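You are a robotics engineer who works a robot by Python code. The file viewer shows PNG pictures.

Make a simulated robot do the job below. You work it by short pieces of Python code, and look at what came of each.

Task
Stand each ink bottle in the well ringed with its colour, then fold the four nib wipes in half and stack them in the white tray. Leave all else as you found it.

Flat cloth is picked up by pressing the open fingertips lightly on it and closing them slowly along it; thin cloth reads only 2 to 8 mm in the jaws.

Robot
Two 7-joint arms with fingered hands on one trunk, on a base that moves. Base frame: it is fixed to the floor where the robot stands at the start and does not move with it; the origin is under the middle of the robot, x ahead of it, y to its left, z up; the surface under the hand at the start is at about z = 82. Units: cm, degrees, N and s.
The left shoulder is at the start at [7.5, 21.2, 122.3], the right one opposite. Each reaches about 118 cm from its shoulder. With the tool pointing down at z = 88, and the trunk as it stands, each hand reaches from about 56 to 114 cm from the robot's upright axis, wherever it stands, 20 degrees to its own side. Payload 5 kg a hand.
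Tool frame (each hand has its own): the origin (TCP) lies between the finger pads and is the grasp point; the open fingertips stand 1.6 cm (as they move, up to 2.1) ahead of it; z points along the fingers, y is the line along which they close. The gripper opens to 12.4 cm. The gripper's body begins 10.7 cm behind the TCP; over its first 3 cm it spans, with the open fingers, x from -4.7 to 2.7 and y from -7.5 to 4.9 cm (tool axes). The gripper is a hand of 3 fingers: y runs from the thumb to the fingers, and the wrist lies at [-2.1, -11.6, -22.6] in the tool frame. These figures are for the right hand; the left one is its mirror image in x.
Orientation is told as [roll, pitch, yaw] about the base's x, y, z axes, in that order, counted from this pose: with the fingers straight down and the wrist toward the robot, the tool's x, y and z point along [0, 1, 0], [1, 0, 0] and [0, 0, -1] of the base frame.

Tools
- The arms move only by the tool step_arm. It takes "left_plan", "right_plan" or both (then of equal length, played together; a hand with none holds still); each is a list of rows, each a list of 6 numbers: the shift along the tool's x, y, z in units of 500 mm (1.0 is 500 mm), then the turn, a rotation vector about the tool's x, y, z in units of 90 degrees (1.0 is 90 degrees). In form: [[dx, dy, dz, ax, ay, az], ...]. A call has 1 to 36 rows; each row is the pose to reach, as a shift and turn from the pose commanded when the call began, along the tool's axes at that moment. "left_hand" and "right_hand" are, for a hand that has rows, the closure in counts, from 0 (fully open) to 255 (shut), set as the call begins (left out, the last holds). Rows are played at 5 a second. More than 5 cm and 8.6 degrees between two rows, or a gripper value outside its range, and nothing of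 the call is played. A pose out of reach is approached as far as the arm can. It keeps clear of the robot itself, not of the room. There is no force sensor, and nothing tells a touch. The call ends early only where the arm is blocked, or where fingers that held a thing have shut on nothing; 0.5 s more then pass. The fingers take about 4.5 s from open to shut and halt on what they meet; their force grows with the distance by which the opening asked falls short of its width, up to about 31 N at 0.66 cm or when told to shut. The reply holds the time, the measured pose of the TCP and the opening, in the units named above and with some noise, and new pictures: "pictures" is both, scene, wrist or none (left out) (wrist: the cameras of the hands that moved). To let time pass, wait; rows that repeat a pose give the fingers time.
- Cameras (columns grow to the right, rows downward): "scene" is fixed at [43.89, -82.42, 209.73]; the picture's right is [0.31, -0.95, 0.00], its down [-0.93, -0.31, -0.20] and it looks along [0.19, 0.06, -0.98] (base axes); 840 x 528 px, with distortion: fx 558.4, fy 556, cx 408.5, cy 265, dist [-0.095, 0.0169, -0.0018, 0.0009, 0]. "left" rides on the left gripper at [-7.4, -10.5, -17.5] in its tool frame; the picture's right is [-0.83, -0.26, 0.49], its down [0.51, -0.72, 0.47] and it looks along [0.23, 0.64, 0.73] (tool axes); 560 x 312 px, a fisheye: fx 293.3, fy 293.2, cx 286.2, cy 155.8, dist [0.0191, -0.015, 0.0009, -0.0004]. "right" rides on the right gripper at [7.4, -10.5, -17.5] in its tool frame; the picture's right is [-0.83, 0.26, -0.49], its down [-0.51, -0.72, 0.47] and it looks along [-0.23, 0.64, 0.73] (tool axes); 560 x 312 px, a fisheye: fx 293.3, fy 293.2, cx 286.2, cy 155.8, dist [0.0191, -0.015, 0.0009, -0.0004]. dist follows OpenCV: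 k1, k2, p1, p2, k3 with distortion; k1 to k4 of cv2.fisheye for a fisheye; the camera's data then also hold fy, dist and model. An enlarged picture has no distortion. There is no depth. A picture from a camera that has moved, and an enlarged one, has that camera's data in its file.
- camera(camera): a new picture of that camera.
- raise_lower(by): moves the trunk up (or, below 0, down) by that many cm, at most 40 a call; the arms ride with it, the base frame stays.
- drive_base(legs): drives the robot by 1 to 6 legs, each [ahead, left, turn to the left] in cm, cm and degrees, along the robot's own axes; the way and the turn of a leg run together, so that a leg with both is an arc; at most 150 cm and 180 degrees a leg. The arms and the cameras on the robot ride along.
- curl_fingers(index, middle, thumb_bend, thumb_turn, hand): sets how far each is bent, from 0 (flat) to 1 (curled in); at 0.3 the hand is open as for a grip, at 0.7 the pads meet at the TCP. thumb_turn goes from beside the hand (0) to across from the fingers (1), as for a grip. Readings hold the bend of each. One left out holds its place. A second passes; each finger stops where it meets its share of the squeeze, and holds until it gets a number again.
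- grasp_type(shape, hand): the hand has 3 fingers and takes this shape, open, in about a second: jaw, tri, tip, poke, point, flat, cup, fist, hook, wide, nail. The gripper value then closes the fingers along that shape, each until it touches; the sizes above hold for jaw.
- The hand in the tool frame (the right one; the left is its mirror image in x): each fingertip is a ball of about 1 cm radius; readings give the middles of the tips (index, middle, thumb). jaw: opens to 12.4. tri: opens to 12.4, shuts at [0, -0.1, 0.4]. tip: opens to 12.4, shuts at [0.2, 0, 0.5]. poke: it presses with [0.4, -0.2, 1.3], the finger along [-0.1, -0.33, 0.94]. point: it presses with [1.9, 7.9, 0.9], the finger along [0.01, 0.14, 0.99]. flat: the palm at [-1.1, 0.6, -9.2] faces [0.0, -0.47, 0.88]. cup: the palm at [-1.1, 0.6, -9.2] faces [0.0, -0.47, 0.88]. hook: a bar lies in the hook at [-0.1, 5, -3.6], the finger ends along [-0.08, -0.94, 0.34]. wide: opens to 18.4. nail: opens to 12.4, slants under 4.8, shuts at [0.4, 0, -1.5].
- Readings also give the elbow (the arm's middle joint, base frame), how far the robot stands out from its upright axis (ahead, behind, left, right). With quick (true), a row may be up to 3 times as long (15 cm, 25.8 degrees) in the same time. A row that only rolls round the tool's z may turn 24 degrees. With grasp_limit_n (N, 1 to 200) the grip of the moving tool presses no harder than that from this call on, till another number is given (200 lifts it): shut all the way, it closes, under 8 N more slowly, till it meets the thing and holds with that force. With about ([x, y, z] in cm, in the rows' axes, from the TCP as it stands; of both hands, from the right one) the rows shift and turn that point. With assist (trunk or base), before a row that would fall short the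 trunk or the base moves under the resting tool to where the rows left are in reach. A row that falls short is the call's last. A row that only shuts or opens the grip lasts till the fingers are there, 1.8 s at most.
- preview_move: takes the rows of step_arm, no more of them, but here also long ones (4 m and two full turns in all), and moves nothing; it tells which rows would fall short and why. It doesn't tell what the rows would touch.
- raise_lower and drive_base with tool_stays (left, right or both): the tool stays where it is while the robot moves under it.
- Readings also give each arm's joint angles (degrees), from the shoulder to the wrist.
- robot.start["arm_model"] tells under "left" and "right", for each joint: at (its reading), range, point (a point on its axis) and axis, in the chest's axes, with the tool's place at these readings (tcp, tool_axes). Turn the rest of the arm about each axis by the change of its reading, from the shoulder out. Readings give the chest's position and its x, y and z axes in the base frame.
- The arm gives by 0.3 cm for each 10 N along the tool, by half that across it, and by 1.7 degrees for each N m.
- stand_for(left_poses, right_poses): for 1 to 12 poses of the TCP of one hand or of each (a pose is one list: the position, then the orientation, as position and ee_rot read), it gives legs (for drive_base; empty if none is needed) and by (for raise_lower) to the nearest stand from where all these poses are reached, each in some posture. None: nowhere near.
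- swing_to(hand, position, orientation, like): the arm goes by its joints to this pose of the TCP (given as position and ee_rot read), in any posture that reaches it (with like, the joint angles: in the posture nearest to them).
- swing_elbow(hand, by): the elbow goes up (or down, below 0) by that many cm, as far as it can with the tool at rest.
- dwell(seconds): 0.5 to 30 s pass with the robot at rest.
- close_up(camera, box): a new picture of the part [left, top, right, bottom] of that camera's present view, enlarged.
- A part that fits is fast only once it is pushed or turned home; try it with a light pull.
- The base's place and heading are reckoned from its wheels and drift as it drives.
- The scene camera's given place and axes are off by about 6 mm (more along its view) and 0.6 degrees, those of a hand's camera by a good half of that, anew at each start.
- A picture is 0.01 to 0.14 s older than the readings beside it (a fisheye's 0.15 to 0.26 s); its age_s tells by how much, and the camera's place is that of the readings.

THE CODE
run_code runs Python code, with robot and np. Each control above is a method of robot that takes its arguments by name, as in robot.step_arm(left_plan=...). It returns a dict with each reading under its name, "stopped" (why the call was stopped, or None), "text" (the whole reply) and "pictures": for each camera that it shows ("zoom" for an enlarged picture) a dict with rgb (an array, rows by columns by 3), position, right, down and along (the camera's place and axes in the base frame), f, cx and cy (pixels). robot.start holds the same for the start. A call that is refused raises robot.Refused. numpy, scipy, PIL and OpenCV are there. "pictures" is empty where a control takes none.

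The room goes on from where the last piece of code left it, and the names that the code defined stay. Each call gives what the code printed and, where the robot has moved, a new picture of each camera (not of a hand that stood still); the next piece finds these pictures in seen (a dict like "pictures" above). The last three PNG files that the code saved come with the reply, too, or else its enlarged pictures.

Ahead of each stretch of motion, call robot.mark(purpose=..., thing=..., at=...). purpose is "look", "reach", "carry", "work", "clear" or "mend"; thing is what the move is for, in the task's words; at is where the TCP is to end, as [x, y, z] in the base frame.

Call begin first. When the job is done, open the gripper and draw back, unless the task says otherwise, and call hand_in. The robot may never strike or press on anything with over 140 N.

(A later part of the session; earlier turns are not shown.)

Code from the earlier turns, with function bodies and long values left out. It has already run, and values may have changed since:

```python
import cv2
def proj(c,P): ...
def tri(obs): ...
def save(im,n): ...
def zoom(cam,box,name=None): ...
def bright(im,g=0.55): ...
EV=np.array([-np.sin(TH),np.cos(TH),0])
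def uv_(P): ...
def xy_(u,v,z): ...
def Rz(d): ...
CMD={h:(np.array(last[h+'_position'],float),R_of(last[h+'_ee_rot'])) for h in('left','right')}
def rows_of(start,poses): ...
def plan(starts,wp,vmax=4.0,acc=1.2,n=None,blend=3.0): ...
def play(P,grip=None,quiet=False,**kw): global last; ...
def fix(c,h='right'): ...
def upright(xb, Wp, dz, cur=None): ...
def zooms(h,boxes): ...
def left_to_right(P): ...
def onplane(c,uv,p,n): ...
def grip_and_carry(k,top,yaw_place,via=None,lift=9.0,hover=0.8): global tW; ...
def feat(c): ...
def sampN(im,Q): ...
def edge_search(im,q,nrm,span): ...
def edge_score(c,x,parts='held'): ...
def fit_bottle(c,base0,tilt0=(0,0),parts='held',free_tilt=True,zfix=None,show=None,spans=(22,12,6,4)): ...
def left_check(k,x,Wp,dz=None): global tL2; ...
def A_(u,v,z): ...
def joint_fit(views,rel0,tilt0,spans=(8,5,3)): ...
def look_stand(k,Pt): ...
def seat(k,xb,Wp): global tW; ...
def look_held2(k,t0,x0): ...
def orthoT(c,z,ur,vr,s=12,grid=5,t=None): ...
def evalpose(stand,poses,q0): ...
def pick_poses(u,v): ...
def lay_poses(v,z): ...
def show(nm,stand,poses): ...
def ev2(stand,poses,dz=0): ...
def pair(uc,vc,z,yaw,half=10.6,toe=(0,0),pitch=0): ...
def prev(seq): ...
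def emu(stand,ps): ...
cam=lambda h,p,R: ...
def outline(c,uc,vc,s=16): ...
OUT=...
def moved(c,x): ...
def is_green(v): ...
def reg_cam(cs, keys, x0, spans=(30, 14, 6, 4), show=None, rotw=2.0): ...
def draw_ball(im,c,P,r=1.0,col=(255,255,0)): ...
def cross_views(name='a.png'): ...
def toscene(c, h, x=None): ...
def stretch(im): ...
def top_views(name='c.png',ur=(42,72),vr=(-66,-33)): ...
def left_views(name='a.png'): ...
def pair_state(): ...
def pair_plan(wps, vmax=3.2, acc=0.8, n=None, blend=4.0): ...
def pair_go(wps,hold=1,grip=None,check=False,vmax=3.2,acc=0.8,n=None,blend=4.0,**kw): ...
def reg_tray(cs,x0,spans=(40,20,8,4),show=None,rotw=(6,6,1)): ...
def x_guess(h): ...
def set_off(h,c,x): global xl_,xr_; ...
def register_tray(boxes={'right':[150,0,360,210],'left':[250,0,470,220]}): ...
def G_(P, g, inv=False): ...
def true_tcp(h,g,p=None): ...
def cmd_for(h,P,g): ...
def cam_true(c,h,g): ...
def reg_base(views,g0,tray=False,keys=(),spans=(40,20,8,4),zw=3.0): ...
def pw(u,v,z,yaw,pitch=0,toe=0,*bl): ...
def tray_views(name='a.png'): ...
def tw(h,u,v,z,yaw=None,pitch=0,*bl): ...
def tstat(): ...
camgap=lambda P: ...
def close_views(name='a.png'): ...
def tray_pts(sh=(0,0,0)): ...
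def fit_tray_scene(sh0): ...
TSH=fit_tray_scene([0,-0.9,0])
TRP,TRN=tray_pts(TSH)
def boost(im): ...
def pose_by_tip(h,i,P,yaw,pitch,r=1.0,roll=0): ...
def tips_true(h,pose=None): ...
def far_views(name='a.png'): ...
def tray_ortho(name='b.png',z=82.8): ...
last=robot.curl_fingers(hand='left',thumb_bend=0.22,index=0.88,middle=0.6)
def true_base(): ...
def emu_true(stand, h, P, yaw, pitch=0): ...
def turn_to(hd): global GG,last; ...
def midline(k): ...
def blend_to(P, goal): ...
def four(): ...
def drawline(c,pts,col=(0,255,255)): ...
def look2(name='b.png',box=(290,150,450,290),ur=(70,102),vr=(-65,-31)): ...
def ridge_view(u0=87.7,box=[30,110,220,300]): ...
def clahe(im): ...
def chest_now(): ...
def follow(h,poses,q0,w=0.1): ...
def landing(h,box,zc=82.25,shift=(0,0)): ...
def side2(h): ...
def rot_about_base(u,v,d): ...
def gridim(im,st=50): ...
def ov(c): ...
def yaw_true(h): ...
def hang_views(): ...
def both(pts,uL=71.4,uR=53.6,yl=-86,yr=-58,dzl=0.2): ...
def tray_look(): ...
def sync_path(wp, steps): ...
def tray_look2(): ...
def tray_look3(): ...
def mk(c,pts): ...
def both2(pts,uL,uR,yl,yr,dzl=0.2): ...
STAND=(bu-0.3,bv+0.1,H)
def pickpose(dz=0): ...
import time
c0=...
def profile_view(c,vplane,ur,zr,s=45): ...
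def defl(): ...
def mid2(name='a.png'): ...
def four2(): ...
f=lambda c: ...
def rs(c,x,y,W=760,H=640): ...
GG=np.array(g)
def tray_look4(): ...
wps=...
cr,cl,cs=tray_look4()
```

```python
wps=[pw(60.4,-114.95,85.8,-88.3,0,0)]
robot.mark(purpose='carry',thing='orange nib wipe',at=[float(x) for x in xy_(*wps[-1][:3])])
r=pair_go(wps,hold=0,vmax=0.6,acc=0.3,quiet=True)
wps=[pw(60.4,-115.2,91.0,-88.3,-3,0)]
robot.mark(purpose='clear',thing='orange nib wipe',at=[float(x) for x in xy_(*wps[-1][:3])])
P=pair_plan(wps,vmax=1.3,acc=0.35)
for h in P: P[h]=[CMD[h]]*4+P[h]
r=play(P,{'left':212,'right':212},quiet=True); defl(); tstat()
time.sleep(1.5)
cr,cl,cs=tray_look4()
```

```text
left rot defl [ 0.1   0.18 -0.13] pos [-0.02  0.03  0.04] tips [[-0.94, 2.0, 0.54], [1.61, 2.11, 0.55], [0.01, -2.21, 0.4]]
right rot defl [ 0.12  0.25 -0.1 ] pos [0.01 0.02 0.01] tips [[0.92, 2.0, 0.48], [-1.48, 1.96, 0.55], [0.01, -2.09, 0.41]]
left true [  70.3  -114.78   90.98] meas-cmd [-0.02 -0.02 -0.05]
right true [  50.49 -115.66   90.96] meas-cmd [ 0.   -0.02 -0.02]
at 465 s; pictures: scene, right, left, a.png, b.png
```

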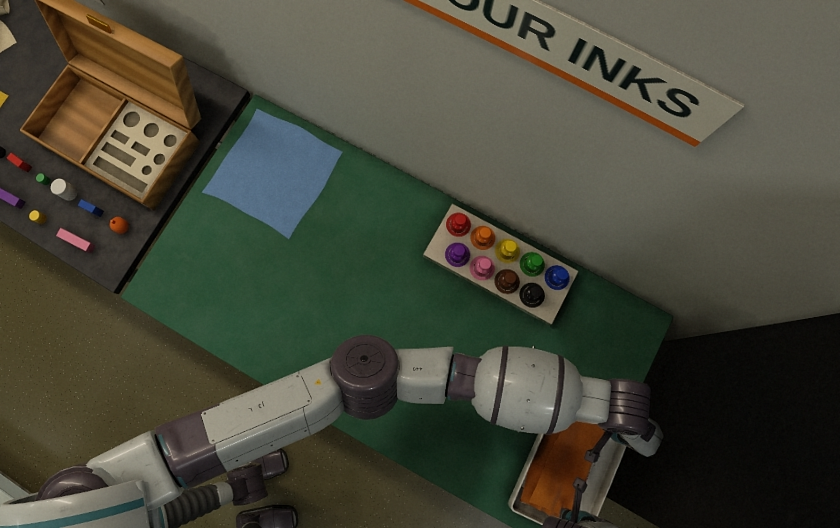

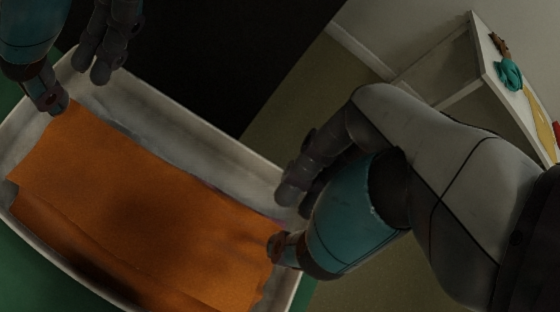

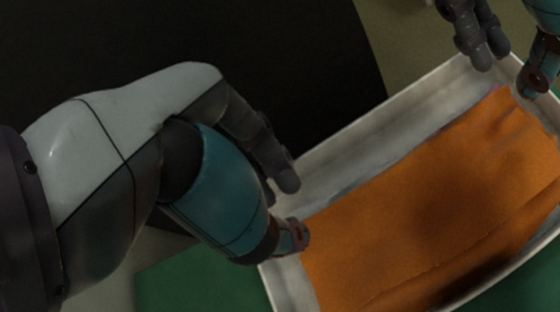

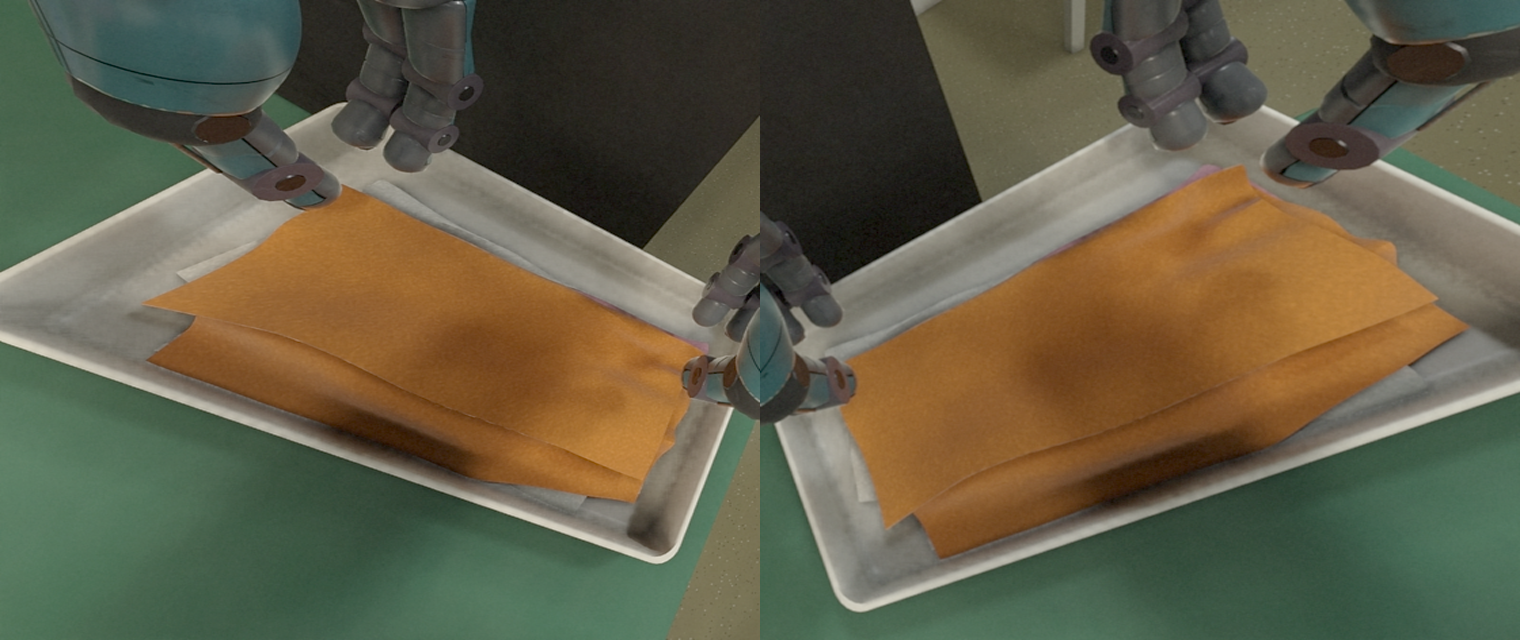

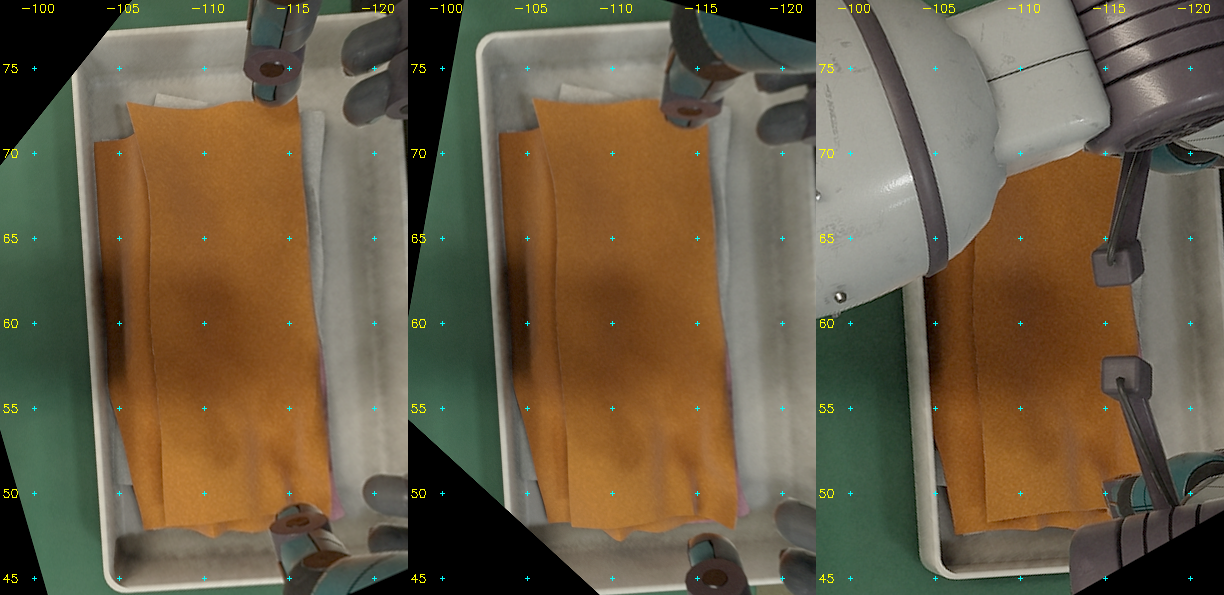

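```python
cs=zoom('scene',[470,330,690,528])
cr=cam_true(fix(robot.camera(camera='right')['pictures']['right'],'right'),'right',GG); cl=cam_true(fix(robot.camera(camera='left')['pictures']['left'],'left'),'left',GG)
save(np.hstack([bright(orthoT(c,85.7,(40,82),(-128,-96),14),.7) for c in (c0,cs,cr,cl)]),'a.png')
save(np.hstack([bright(orthoT(c,82.0,(38,104),(-130,-96),10),.6) for c in (c0,cs,cr,cl)]),'b.png')
print(TSH, uv_(TRP.min(0)), np.array([uv_(p) for p in TRP]).min(0),np.array([uv_(p) for p in TRP]).max(0))
```

```text
[-0.15 -1.05  0.36] [  47.35 -125.4    82.  ] [  45.83 -120.11   82.  ] [  76.9  -102.04   85.7 ]
at 465 s; pictures: a.png, b.png
```

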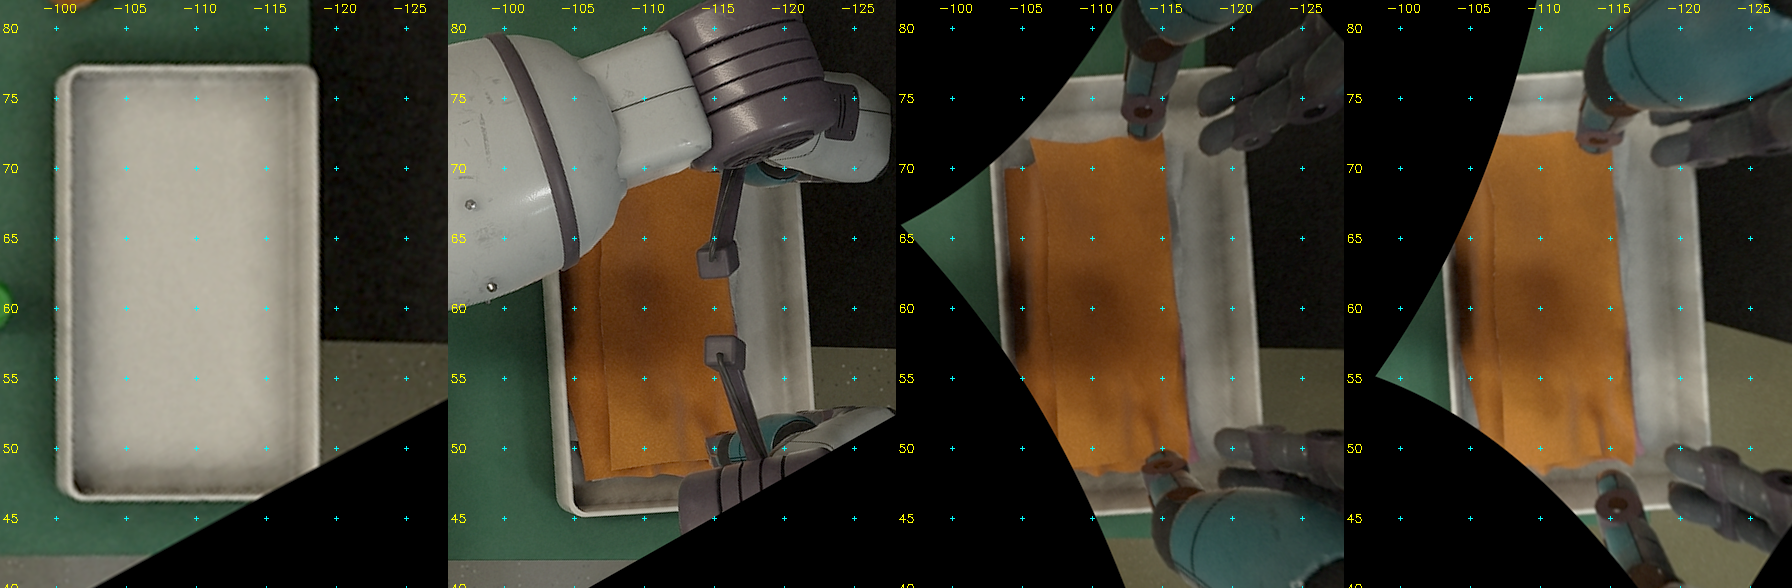

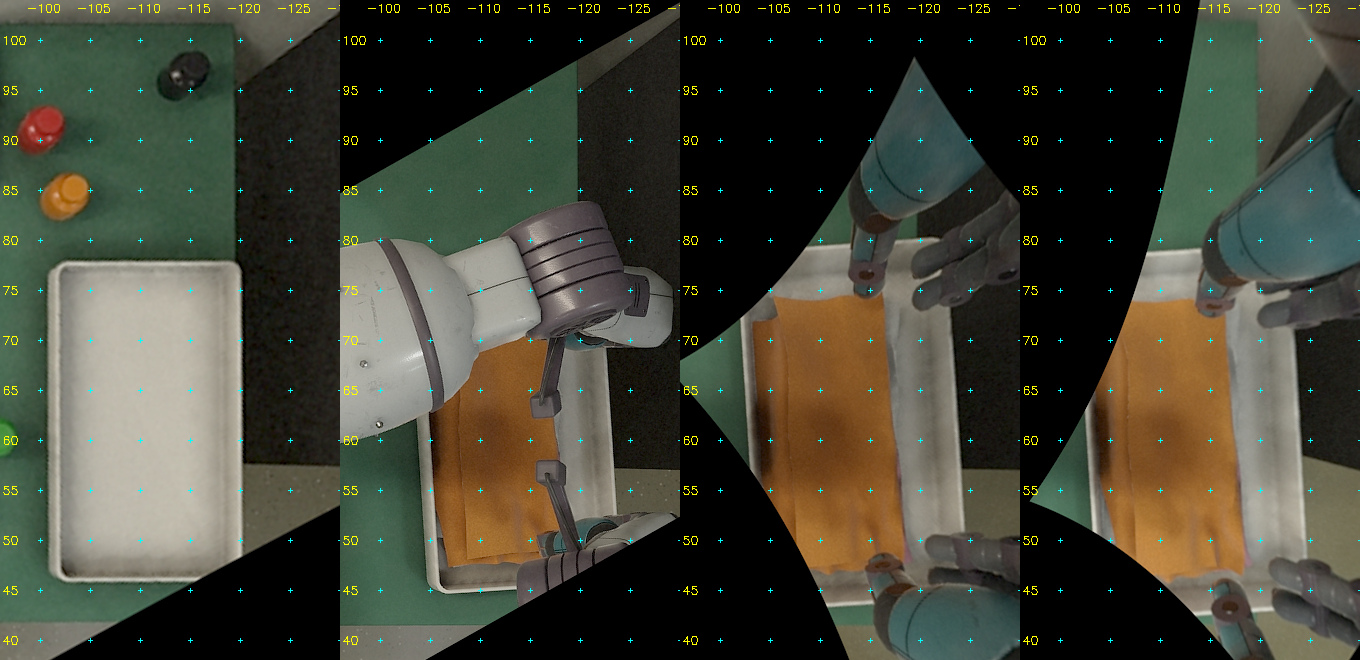

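```python
wps=[pw(60.4,-121.5,90.5,-87.1,-5,0,2.5),pw(60.4,-121.5,87.6,-87.1,-6,0)]
P=pair_plan(wps,vmax=1.8,acc=0.5); print(len(P['left']),camgap(P))
print(robot.preview_move(**{h+'_plan':rows_of(CMD[h],P[h]) for h in P})['text'][:300])
for h in P: print(h,tips_true(h,P[h][-1]).round(1))
wps2=[pw(60.4,-121.5,90.5,-87.1,-5,0,2.5),pw(60.4,-121.5,85.5,-87.1,-6,0)]
P=pair_plan(wps2,vmax=1.8,acc=0.5)
print(robot.preview_move(**{h+'_plan':rows_of(CMD[h],P[h]) for h in P})['text'][:300])
print(last['left_ee_rot'],last['right_ee_rot'])
```

```text
9 5.447312265738314
every row is in reach
left fingertips at the last pose, as now bent (base frame): [[49.6, -132.4, 86.6], [52.1, -132.7, 86.6], [51.0, -128.3, 86.8]]
right fingertips at the last pose, as now bent (base frame): [[32.2, -130.5, 86.7], [29.8, -130.4, 86.7], [31.4, -126.4, 86.9]]
left [[  69.5 -122.9   86. ]
 [  72.  -122.9   86. ]
 [  70.2 -118.6   86.1]]
right [[  51.6 -124.    86.1]
 [  49.2 -124.2   86. ]
 [  50.3 -120.1   86.1]]
every row is in reach
left fingertips at the last pose, as now bent (base frame): [[49.7, -132.4, 84.5], [52.1, -132.7, 84.5], [51.0, -128.3, 84.7]]
right fingertips at the last pose, as now bent (base frame): [[32.2, -130.5, 84.6], [29.8, -130.4, 84.6], [31.4, -126.4, 84.8]]
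[0.3, 7.5, -96.9] [0.8, 7.6, -93.1]
at 465 s; pictures: scene
```

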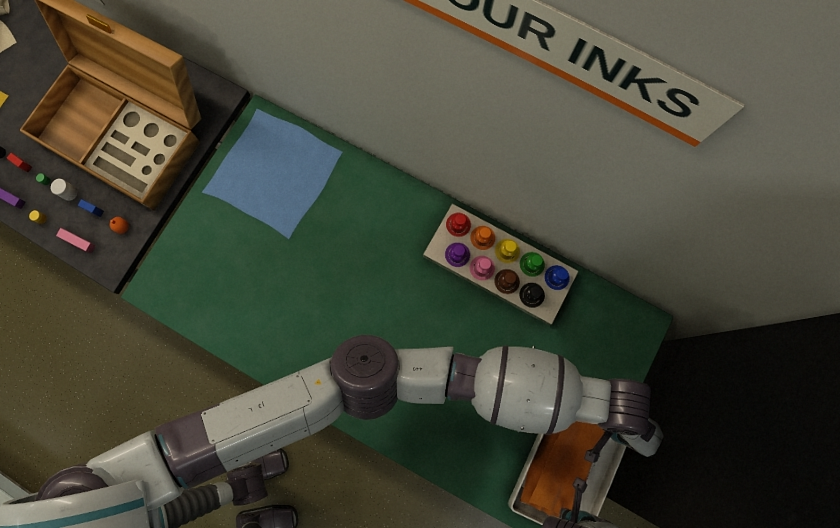

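```python
wps=[pw(60.4,-121.6,90.3,-87.6,-5,0,2.5),pw(60.4,-121.6,87.5,-87.6,-6,0)]
robot.mark(purpose='mend',thing='white tray',at=[float(x) for x in xy_(*wps[-1][:3])])
r=pair_go(wps,hold=0,vmax=1.8,acc=0.5,quiet=True); tstat()
time.sleep(0.5); four()
cs=zoom('scene',[470,330,690,528])
cr=cam_true(fix(robot.camera(camera='right')['pictures']['right'],'right'),'right',GG); cl=cam_true(fix(robot.camera(camera='left')['pictures']['left'],'left'),'left',GG)
ims=[]
for c in (cs,cr,cl):
    im=bright(orthoT(c,85.7,(44,79),(-128,-112),22),.7)
    for h in CMD:
        for t in tips_true(h): cv2.circle(im,(int((-112-t[1])*22),int((79-t[0])*22)),23,(255,0,0),1)
    ims.append(im)
save(np.hstack(ims),'b.png')
```

```text
left true [  70.31 -121.05   87.52] meas-cmd [-0.01 -0.01 -0.01]
right true [  50.49 -122.22   87.53] meas-cmd [ 0.   -0.07  0.05]
at 468 s; pictures: scene, right, left, a.png, b.png
```

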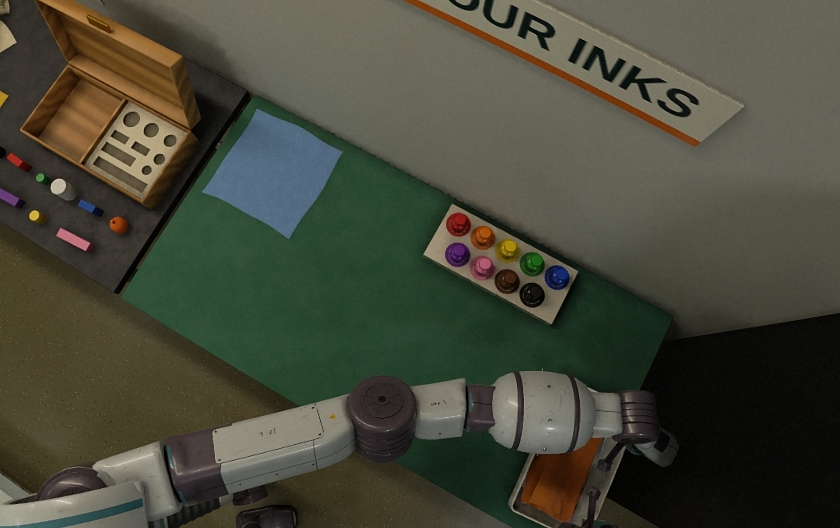

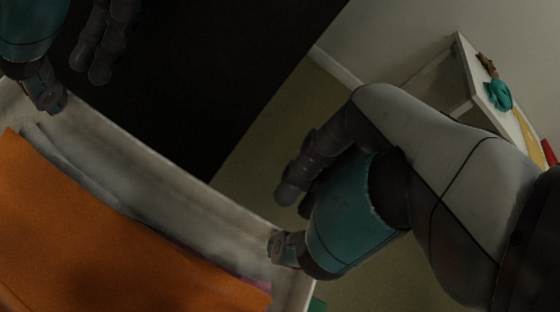

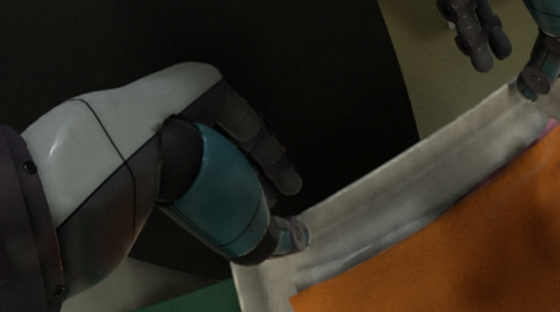

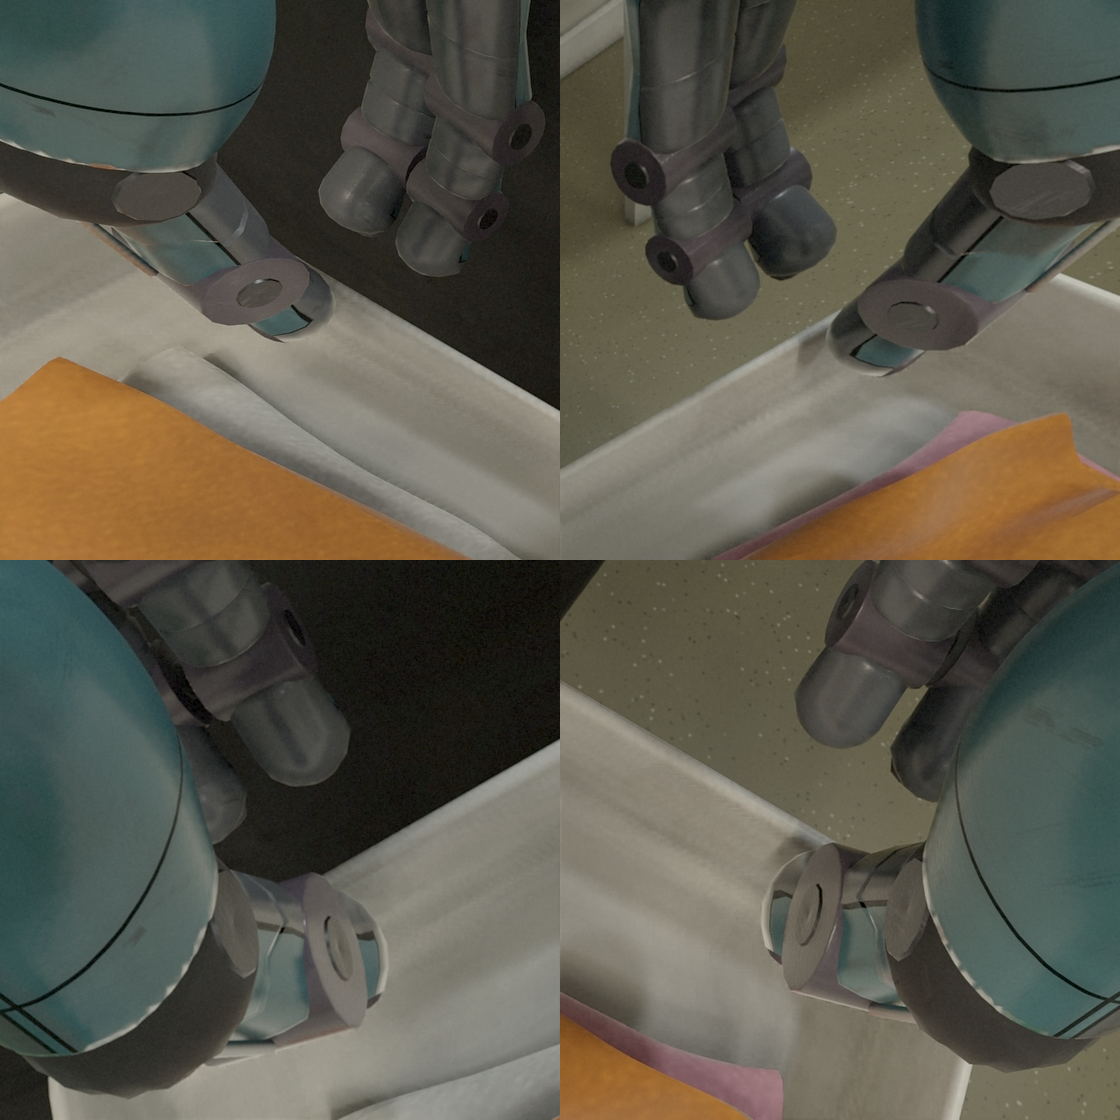

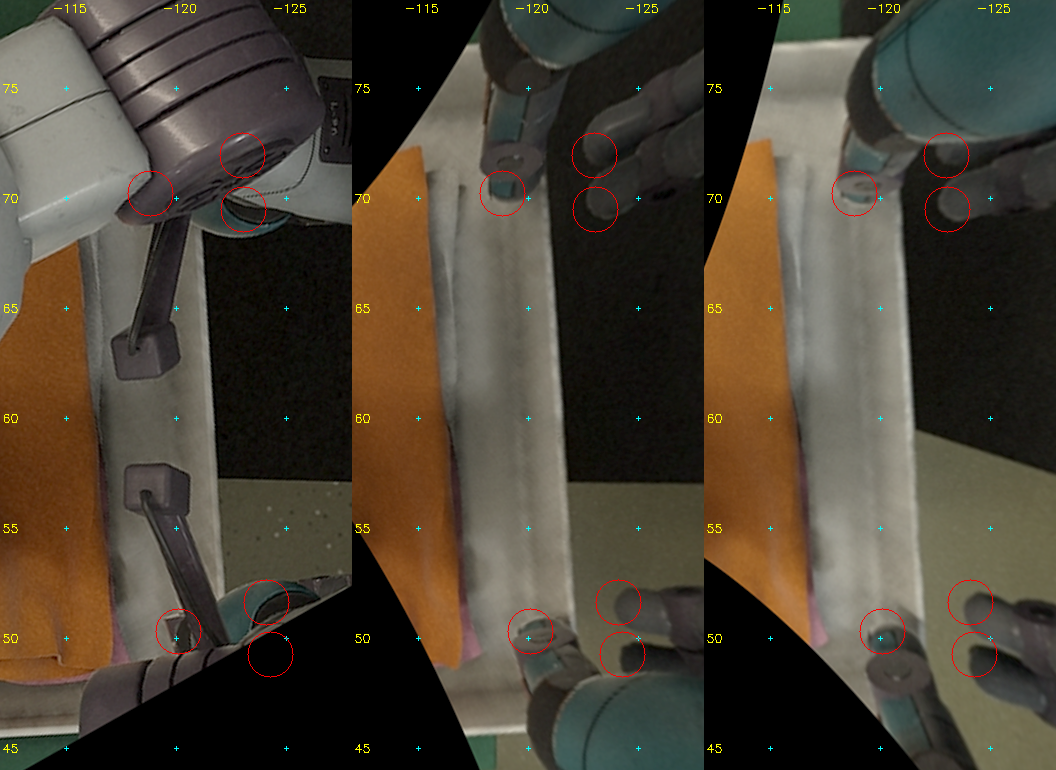

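```python
wps=[pw(60.4,-121.2,85.5,-87.4,0,0,0.6),pw(60.6,-118.05,85.5,-90,0,0)]
robot.mark(purpose='mend',thing='white tray',at=[float(x) for x in xy_(*wps[-1][:3])])
r=pair_go(wps,hold=1,vmax=0.7,acc=0.3,quiet=True,check=True); tstat(); defl()
time.sleep(0.8)
cs=zoom('scene',[470,330,690,528])
cr=cam_true(fix(robot.camera(camera='right')['pictures']['right'],'right'),'right',GG); cl=cam_true(fix(robot.camera(camera='left')['pictures']['left'],'left'),'left',GG)
save(np.hstack([bright(orthoT(c,85.7,(40,82),(-128,-96),14),.7) for c in (c0,cs,cr,cl)]),'a.png')
```

```text
left true [  70.44 -117.9    85.5 ] meas-cmd [-0.09  0.02 -0.03]
right true [  50.69 -118.19   85.47] meas-cmd [ 0.02  0.   -0.01]
left rot defl [ 0.    0.09 -0.23] pos [-0.09 -0.    0.03] tips [[-0.82, 1.98, 0.52], [1.55, 1.99, 0.53], [0.01, -2.21, 0.4]]
right rot defl [ 0.31  0.06 -0.23] pos [ 0.02 -0.    0.01] tips [[0.85, 1.82, 0.4], [-1.48, 1.96, 0.55], [0.01, -2.09, 0.41]]
at 470 s; pictures: scene, right, left, a.png
```

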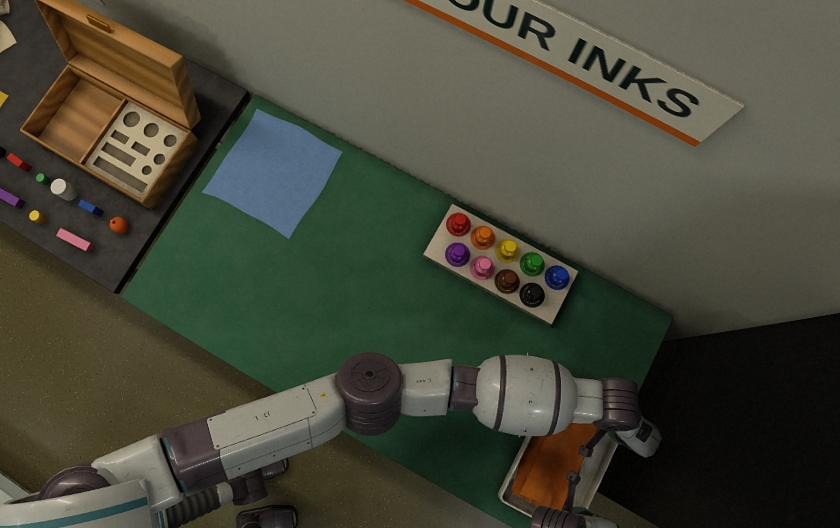

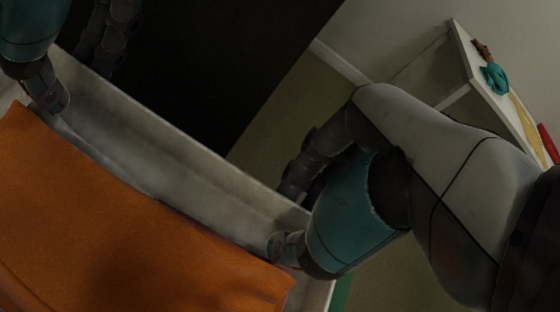

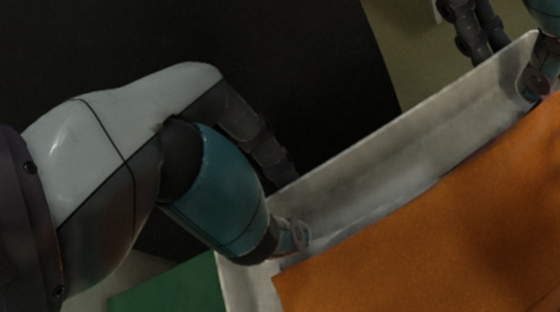

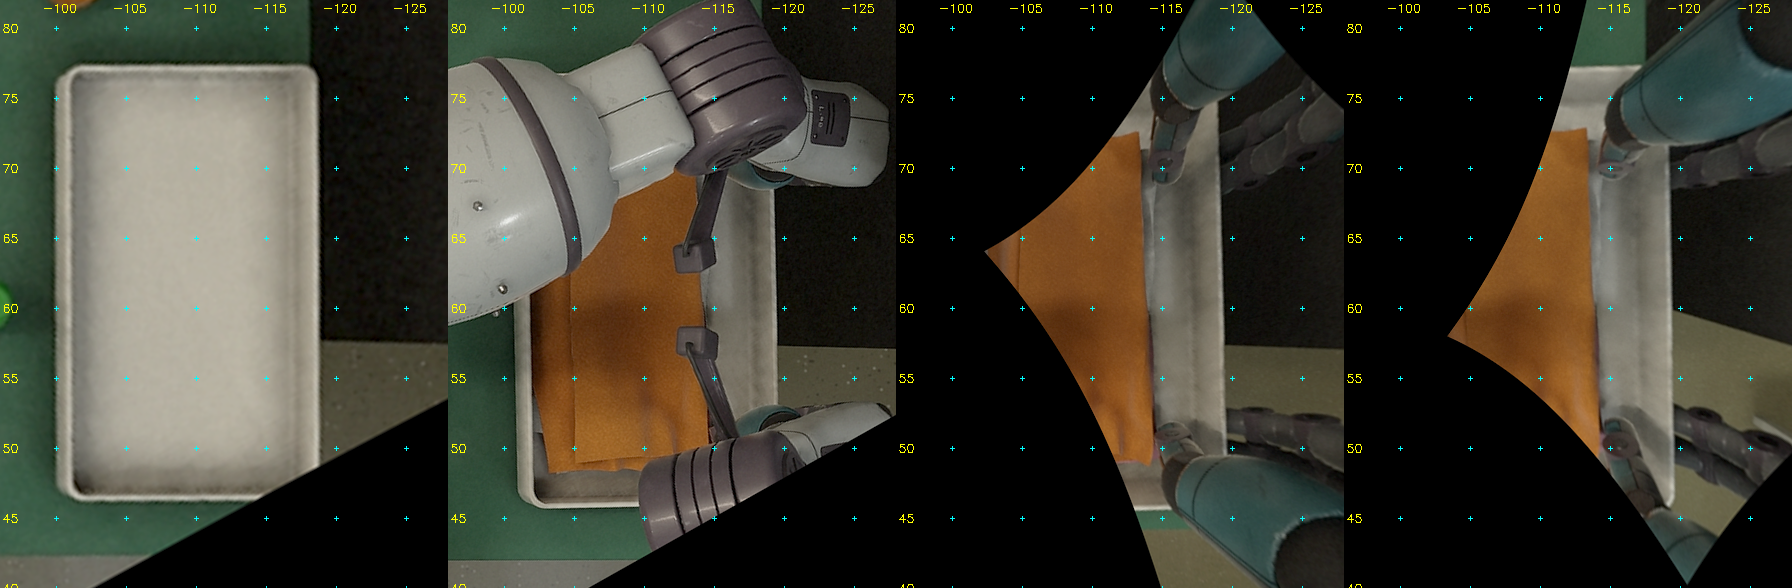

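```python
print(STAND)
STB=(-3.6,-46.7,6.0)
PREB={'left':(78.0,-9.8),'right':(78.3,-29.9)}; PYB={'left':0.0,'right':2.5}
wp={}
for h in CMD:
    p,R=CMD[h]; e=emu_true(STB,h,xy_(*PREB[h],96),PYB[h],-0.4)
    wp[h]=[(p-0.5*EV+[0,0,0.6],R,0.4),(p-0.5*EV+[0,0,5.5],R,3.0),e]
    print(h,uv_(true_tcp(h,GG,e[0])))
P=plan(CMD,wp,3.2,0.6,None,3.0); print({h:len(P[h]) for h in P},camgap(P))
print(robot.preview_move(**{h+'_plan':rows_of(CMD[h],P[h]) for h in P})['text'][:400])
for h in P: print(np.array([uv_(true_tcp(h,GG,p)) for p,R in P[h]]).round(1).tolist())
```

```text
(np.float64(-3.700461772918344), np.float64(-46.777953728068255), 6)
left [ 73.19 -93.05  96.26]
right [  56.83 -104.72   96.26]
{'left': 17, 'right': 17} 4.6421844770855465
every row is in reach
left fingertips at the last pose, as now bent (base frame): [[58.0, -105.6, 95.4], [60.2, -104.6, 95.4], [56.8, -101.5, 95.4]]
right fingertips at the last pose, as now bent (base frame): [[41.9, -113.5, 95.6], [39.9, -114.7, 95.5], [39.3, -110.4, 95.5]]
[[70.5, -118.1, 85.8], [70.5, -118.4, 86.6], [70.5, -118.4, 88.1], [70.5, -118.1, 90.1], [70.7, -116.3, 91.4], [71.0, -113.9, 92.0], [71.3, -111.4, 92.5], [71.5, -108.9, 93.0], [71.8, -106.4, 93.5], [72.0, -103.9, 94.0], [72.3, -101.4, 94.5], [72.6, -98.9, 95.1], [72.8, -96.8, 95.5], [73.0, -95.2, 95.8], [73.1, -94.0, 96.1], [73.2, -93.3, 96.2], [73.2, -93.0, 96.3]]
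[[50.7, -118.4, 85.7], [50.7, -118.7, 86.3], [50.7, -118.7, 87.5], [50.7, -118.7, 89.1], [50.9, -118.0, 90.9], [51.5, -116.7, 91.7], [52.2, -115.3, 92.3], [52.8, -113.8, 92.8], [53.4, -112.4, 93.4], [54.1, -110.9, 93.9], [54.7, -109.5, 94.5], [55.3, -108.1, 95.0], [55.9, -106.9, 95.4], [56.3, -105.9, 95.8], [56.6, -105.3, 96.1], [56.8, -104.9, 96.2], [56.8, -104.7, 96.3]]
at 470 s; pictures: scene
```

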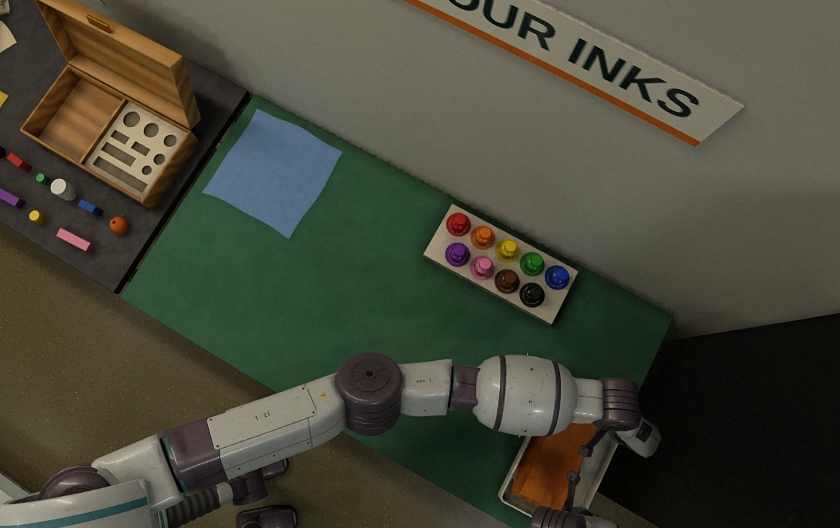

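```python
robot.mark(purpose='clear',thing='white tray',at=[float(x) for x in (P['left'][-1][0]+P['right'][-1][0])/2])
r=play(P,quiet=True); tstat()
time.sleep(0.5)
for h in CMD:
    c=cam_true(fix(robot.camera(camera=h)['pictures'][h],h),h,GG); q=proj(c,TRP); print(h,q.min(0),q.max(0))
cs=zoom('scene',[470,330,690,528])
cr=cam_true(fix(robot.camera(camera='right')['pictures']['right'],'right'),'right',GG); cl=cam_true(fix(robot.camera(camera='left')['pictures']['left'],'left'),'left',GG)
save(np.hstack([bright(orthoT(c,85.7,(40,82),(-124,-96),16),.7) for c in (c0,cs,cr,cl)]),'a.png')
```

```text
left true [ 73.15 -93.07  96.32] meas-cmd [-0.05 -0.01  0.06]
right true [  56.82 -104.73   96.33] meas-cmd [-0.01 -0.01  0.07]
left [327.6   34.83] [593.85 176.63]
right [144.3   83.29] [363.48 338.29]
at 474 s; pictures: scene, right, left, a.png
```

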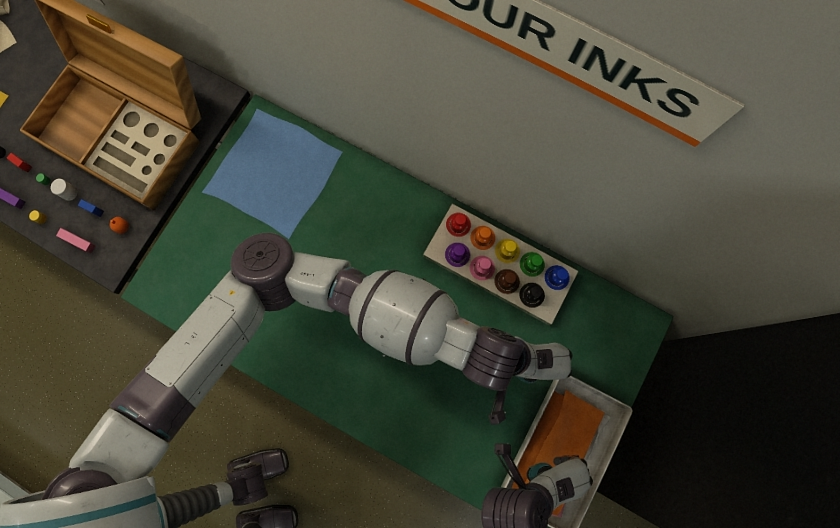

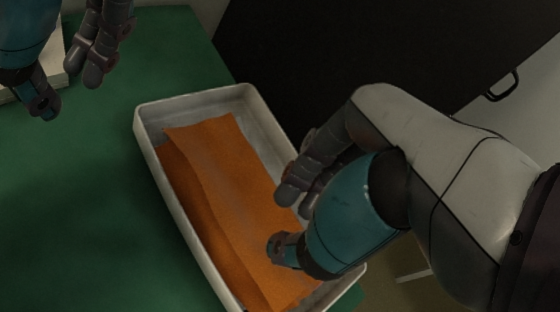

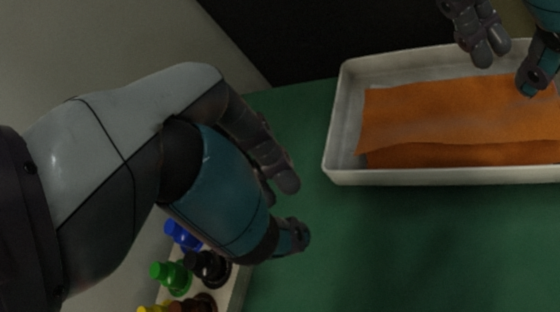

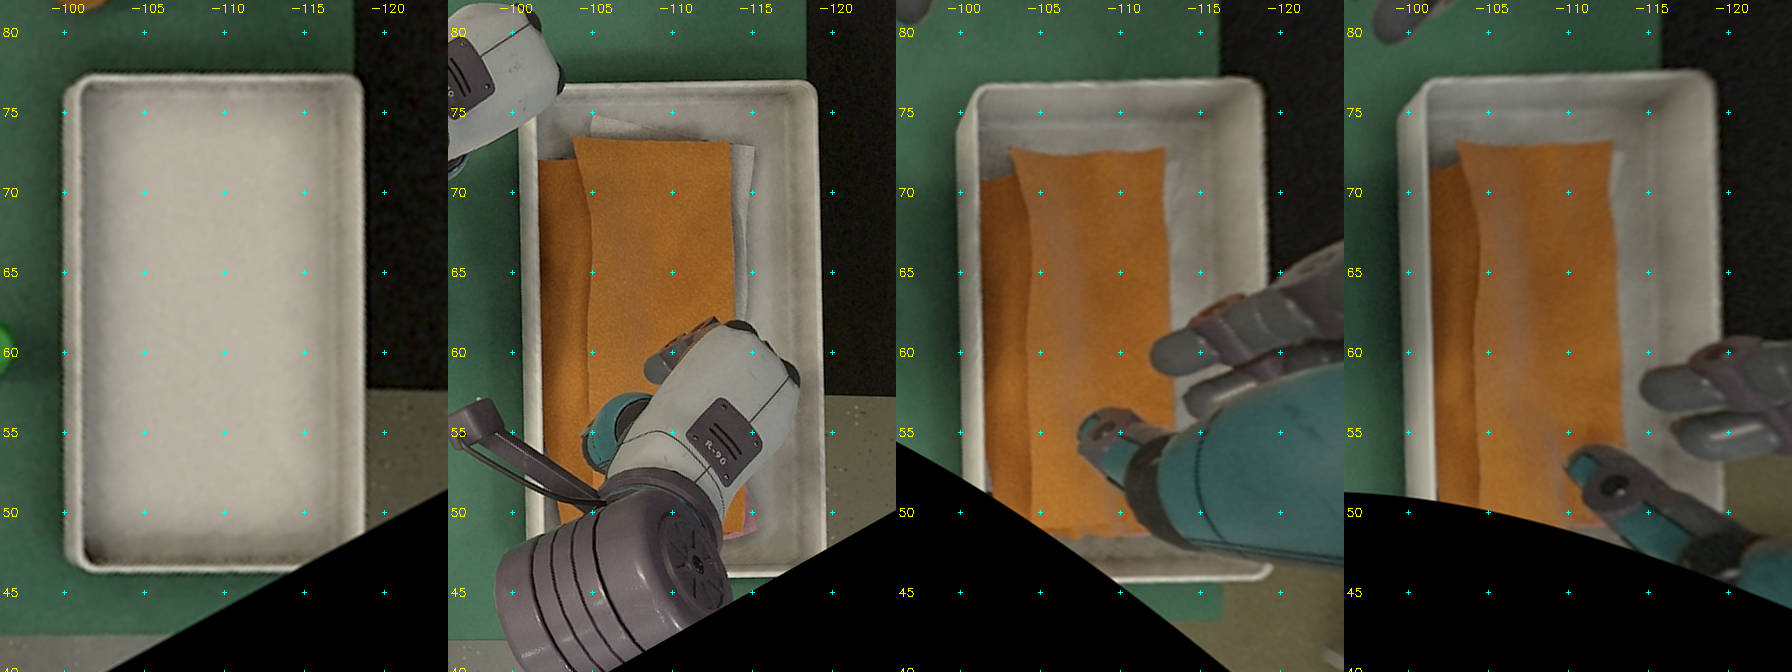

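```python
vw=[('right',zooms('right',[[125,70,367,312]])[0]),('left',zooms('left',[[315,10,560,255]])[0])]
g2=reg_base(vw,GG,tray=True,spans=(24,12,6,4))
TRP_old,TRN_old=TRP.copy(),TRN.copy()
new=G_(G_(TRP,g2,True),GG); new[:,2]=TRP[:,2]
print('tray shift',uv_(new.mean(0))-uv_(TRP.mean(0)),'rot',GG[2]-g2[2])
TRP=new; TRN=TRN@Rz(GG[2]-g2[2]).T
robot.mark(purpose='reach',thing='blue nib wipe',at=[float(x) for x in xy_(78.1,-19.8,96)])
turn_to(6)
time.sleep(0.5)
for h in CMD:
    c=cam_true(fix(robot.camera(camera=h)['pictures'][h],h),h,GG); q=proj(c,OUT['blue'][0]); print(h,q.min(0),q.max(0))
```

```text
g [-0.63  0.39 -3.37 -0.08] mean err 0.79 [87, 80] true L [ 73.58 -94.37  95.98] R [  57.07 -105.77   95.99]
tray shift [-0.17  1.11  0.  ] rot 0.9096742438727663
left uv [ 80.5  -11.26  95.87] rot [0.1, -0.5, -11.6] w 2.04 q [87.0, 47.8, -51.3, 95.7, 50.9, -73.7, 32.2] elb [ 30.81  11.18 107.39] tips [[-0.82, 1.98, 0.52], [1.58, 2.06, 0.49], [0.01, -2.21, 0.4]]
right uv [ 80.64 -30.88  95.98] rot [0.0, -0.4, -9.4] w 1.98 q [125.7, 17.9, -106.1, 90.2, 59.0, -69.6, 85.8] elb [ 55.06 -74.23 128.41] tips [[0.99, 1.98, 0.47], [-1.48, 1.96, 0.55], [0.01, -2.09, 0.41]]
t 477.0 stopped None base [-10.66, -45.46, -5.6] chest [-5.05, -46.4, 123.97]
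turned 54.538416637184135 [ 0.17  0.57 52.5 ] guess (array([ -3.5 , -46.31]), np.float64(5.558507113258118))
left [276.83  58.97] [529.51 303.26]
right [34.04 58.85] [281.93 300.52]
at 477 s; pictures: scene, right, left, a.png
```

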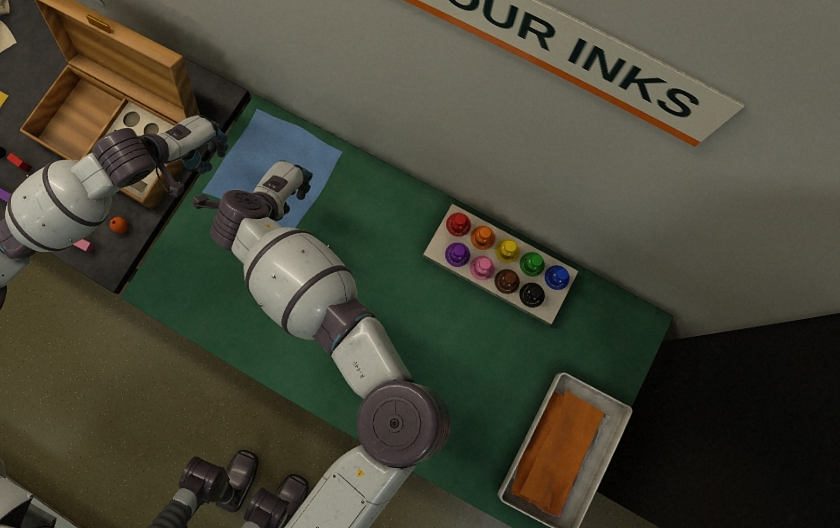

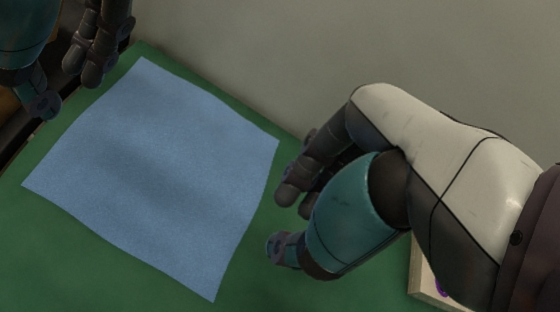

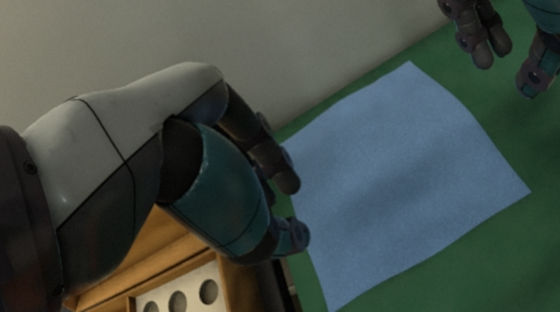

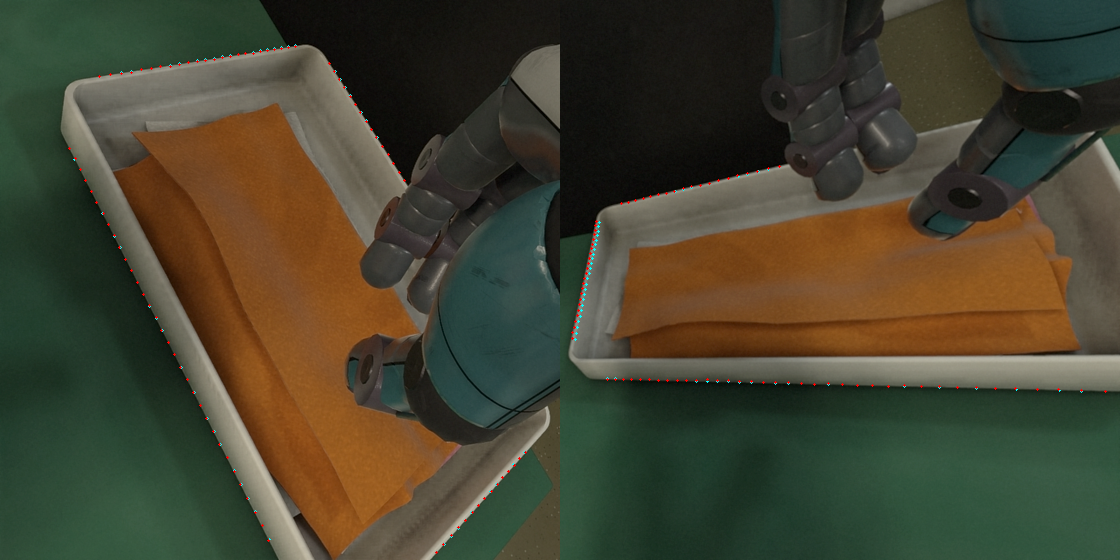

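```python
vw=[('right',zooms('right',[[15,42,295,312]])[0]),('left',zooms('left',[[270,45,545,312]])[0])]
g=reg_base(vw,GG,keys=('blue',),spans=(30,16,8,4))
GG=np.array(g); (bu,bv),hd=true_base(); print(bu,bv,hd)
save(np.hstack([bright(orthoT(cam_true(c,h,GG),82.2,(70,102),(-36,-3),20),.7) for h,c in vw]),'b.png')
ob=np.array([uv_(p) for p in OUT['blue'][0]])
for v in (-9.7,-20,-29.8):
    s=ob[abs(ob[:,1]-v)<1.0]; print(v,s[s[:,0]<80,0].mean(),s[s[:,0]>92,0].mean())
s=ob[abs(ob[:,0]-85.8)<3]; print(s.round(1).tolist())
```

```text
g [-1.77  0.77 -0.5   0.28] mean err 0.55 [188, 162] true L [ 78.9  -11.34  96.32] R [ 78.91 -31.43  96.34]
-3.5141501740260543 -46.255315697712845 5.096784377731558
-9.7 73.33306277824366 98.18775197164982
-20 73.63157642591847 99.03121367051965
-29.8 73.42157555853157 98.43735173185758
[[83.0, -6.8, 82.1], [83.5, -6.8, 82.1], [84.0, -6.8, 82.1], [84.5, -6.9, 82.1], [85.0, -6.9, 82.1], [85.5, -6.9, 82.1], [86.0, -6.9, 82.1], [86.5, -6.9, 82.1], [87.0, -7.0, 82.1], [87.5, -7.0, 82.1], [88.0, -7.0, 82.1], [88.5, -7.1, 82.1], [83.0, -32.1, 82.1], [83.5, -32.2, 82.1], [84.0, -32.2, 82.1], [84.5, -32.2, 82.1], [85.0, -32.3, 82.1], [85.5, -32.3, 82.1], [86.0, -32.3, 82.1], [86.5, -32.4, 82.1], [87.0, -32.4, 82.1], [87.5, -32.4, 82.1], [88.0, -32.3, 82.1], [88.5, -32.3, 82.1]]
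at 477 s; pictures: a.png, b.png
```

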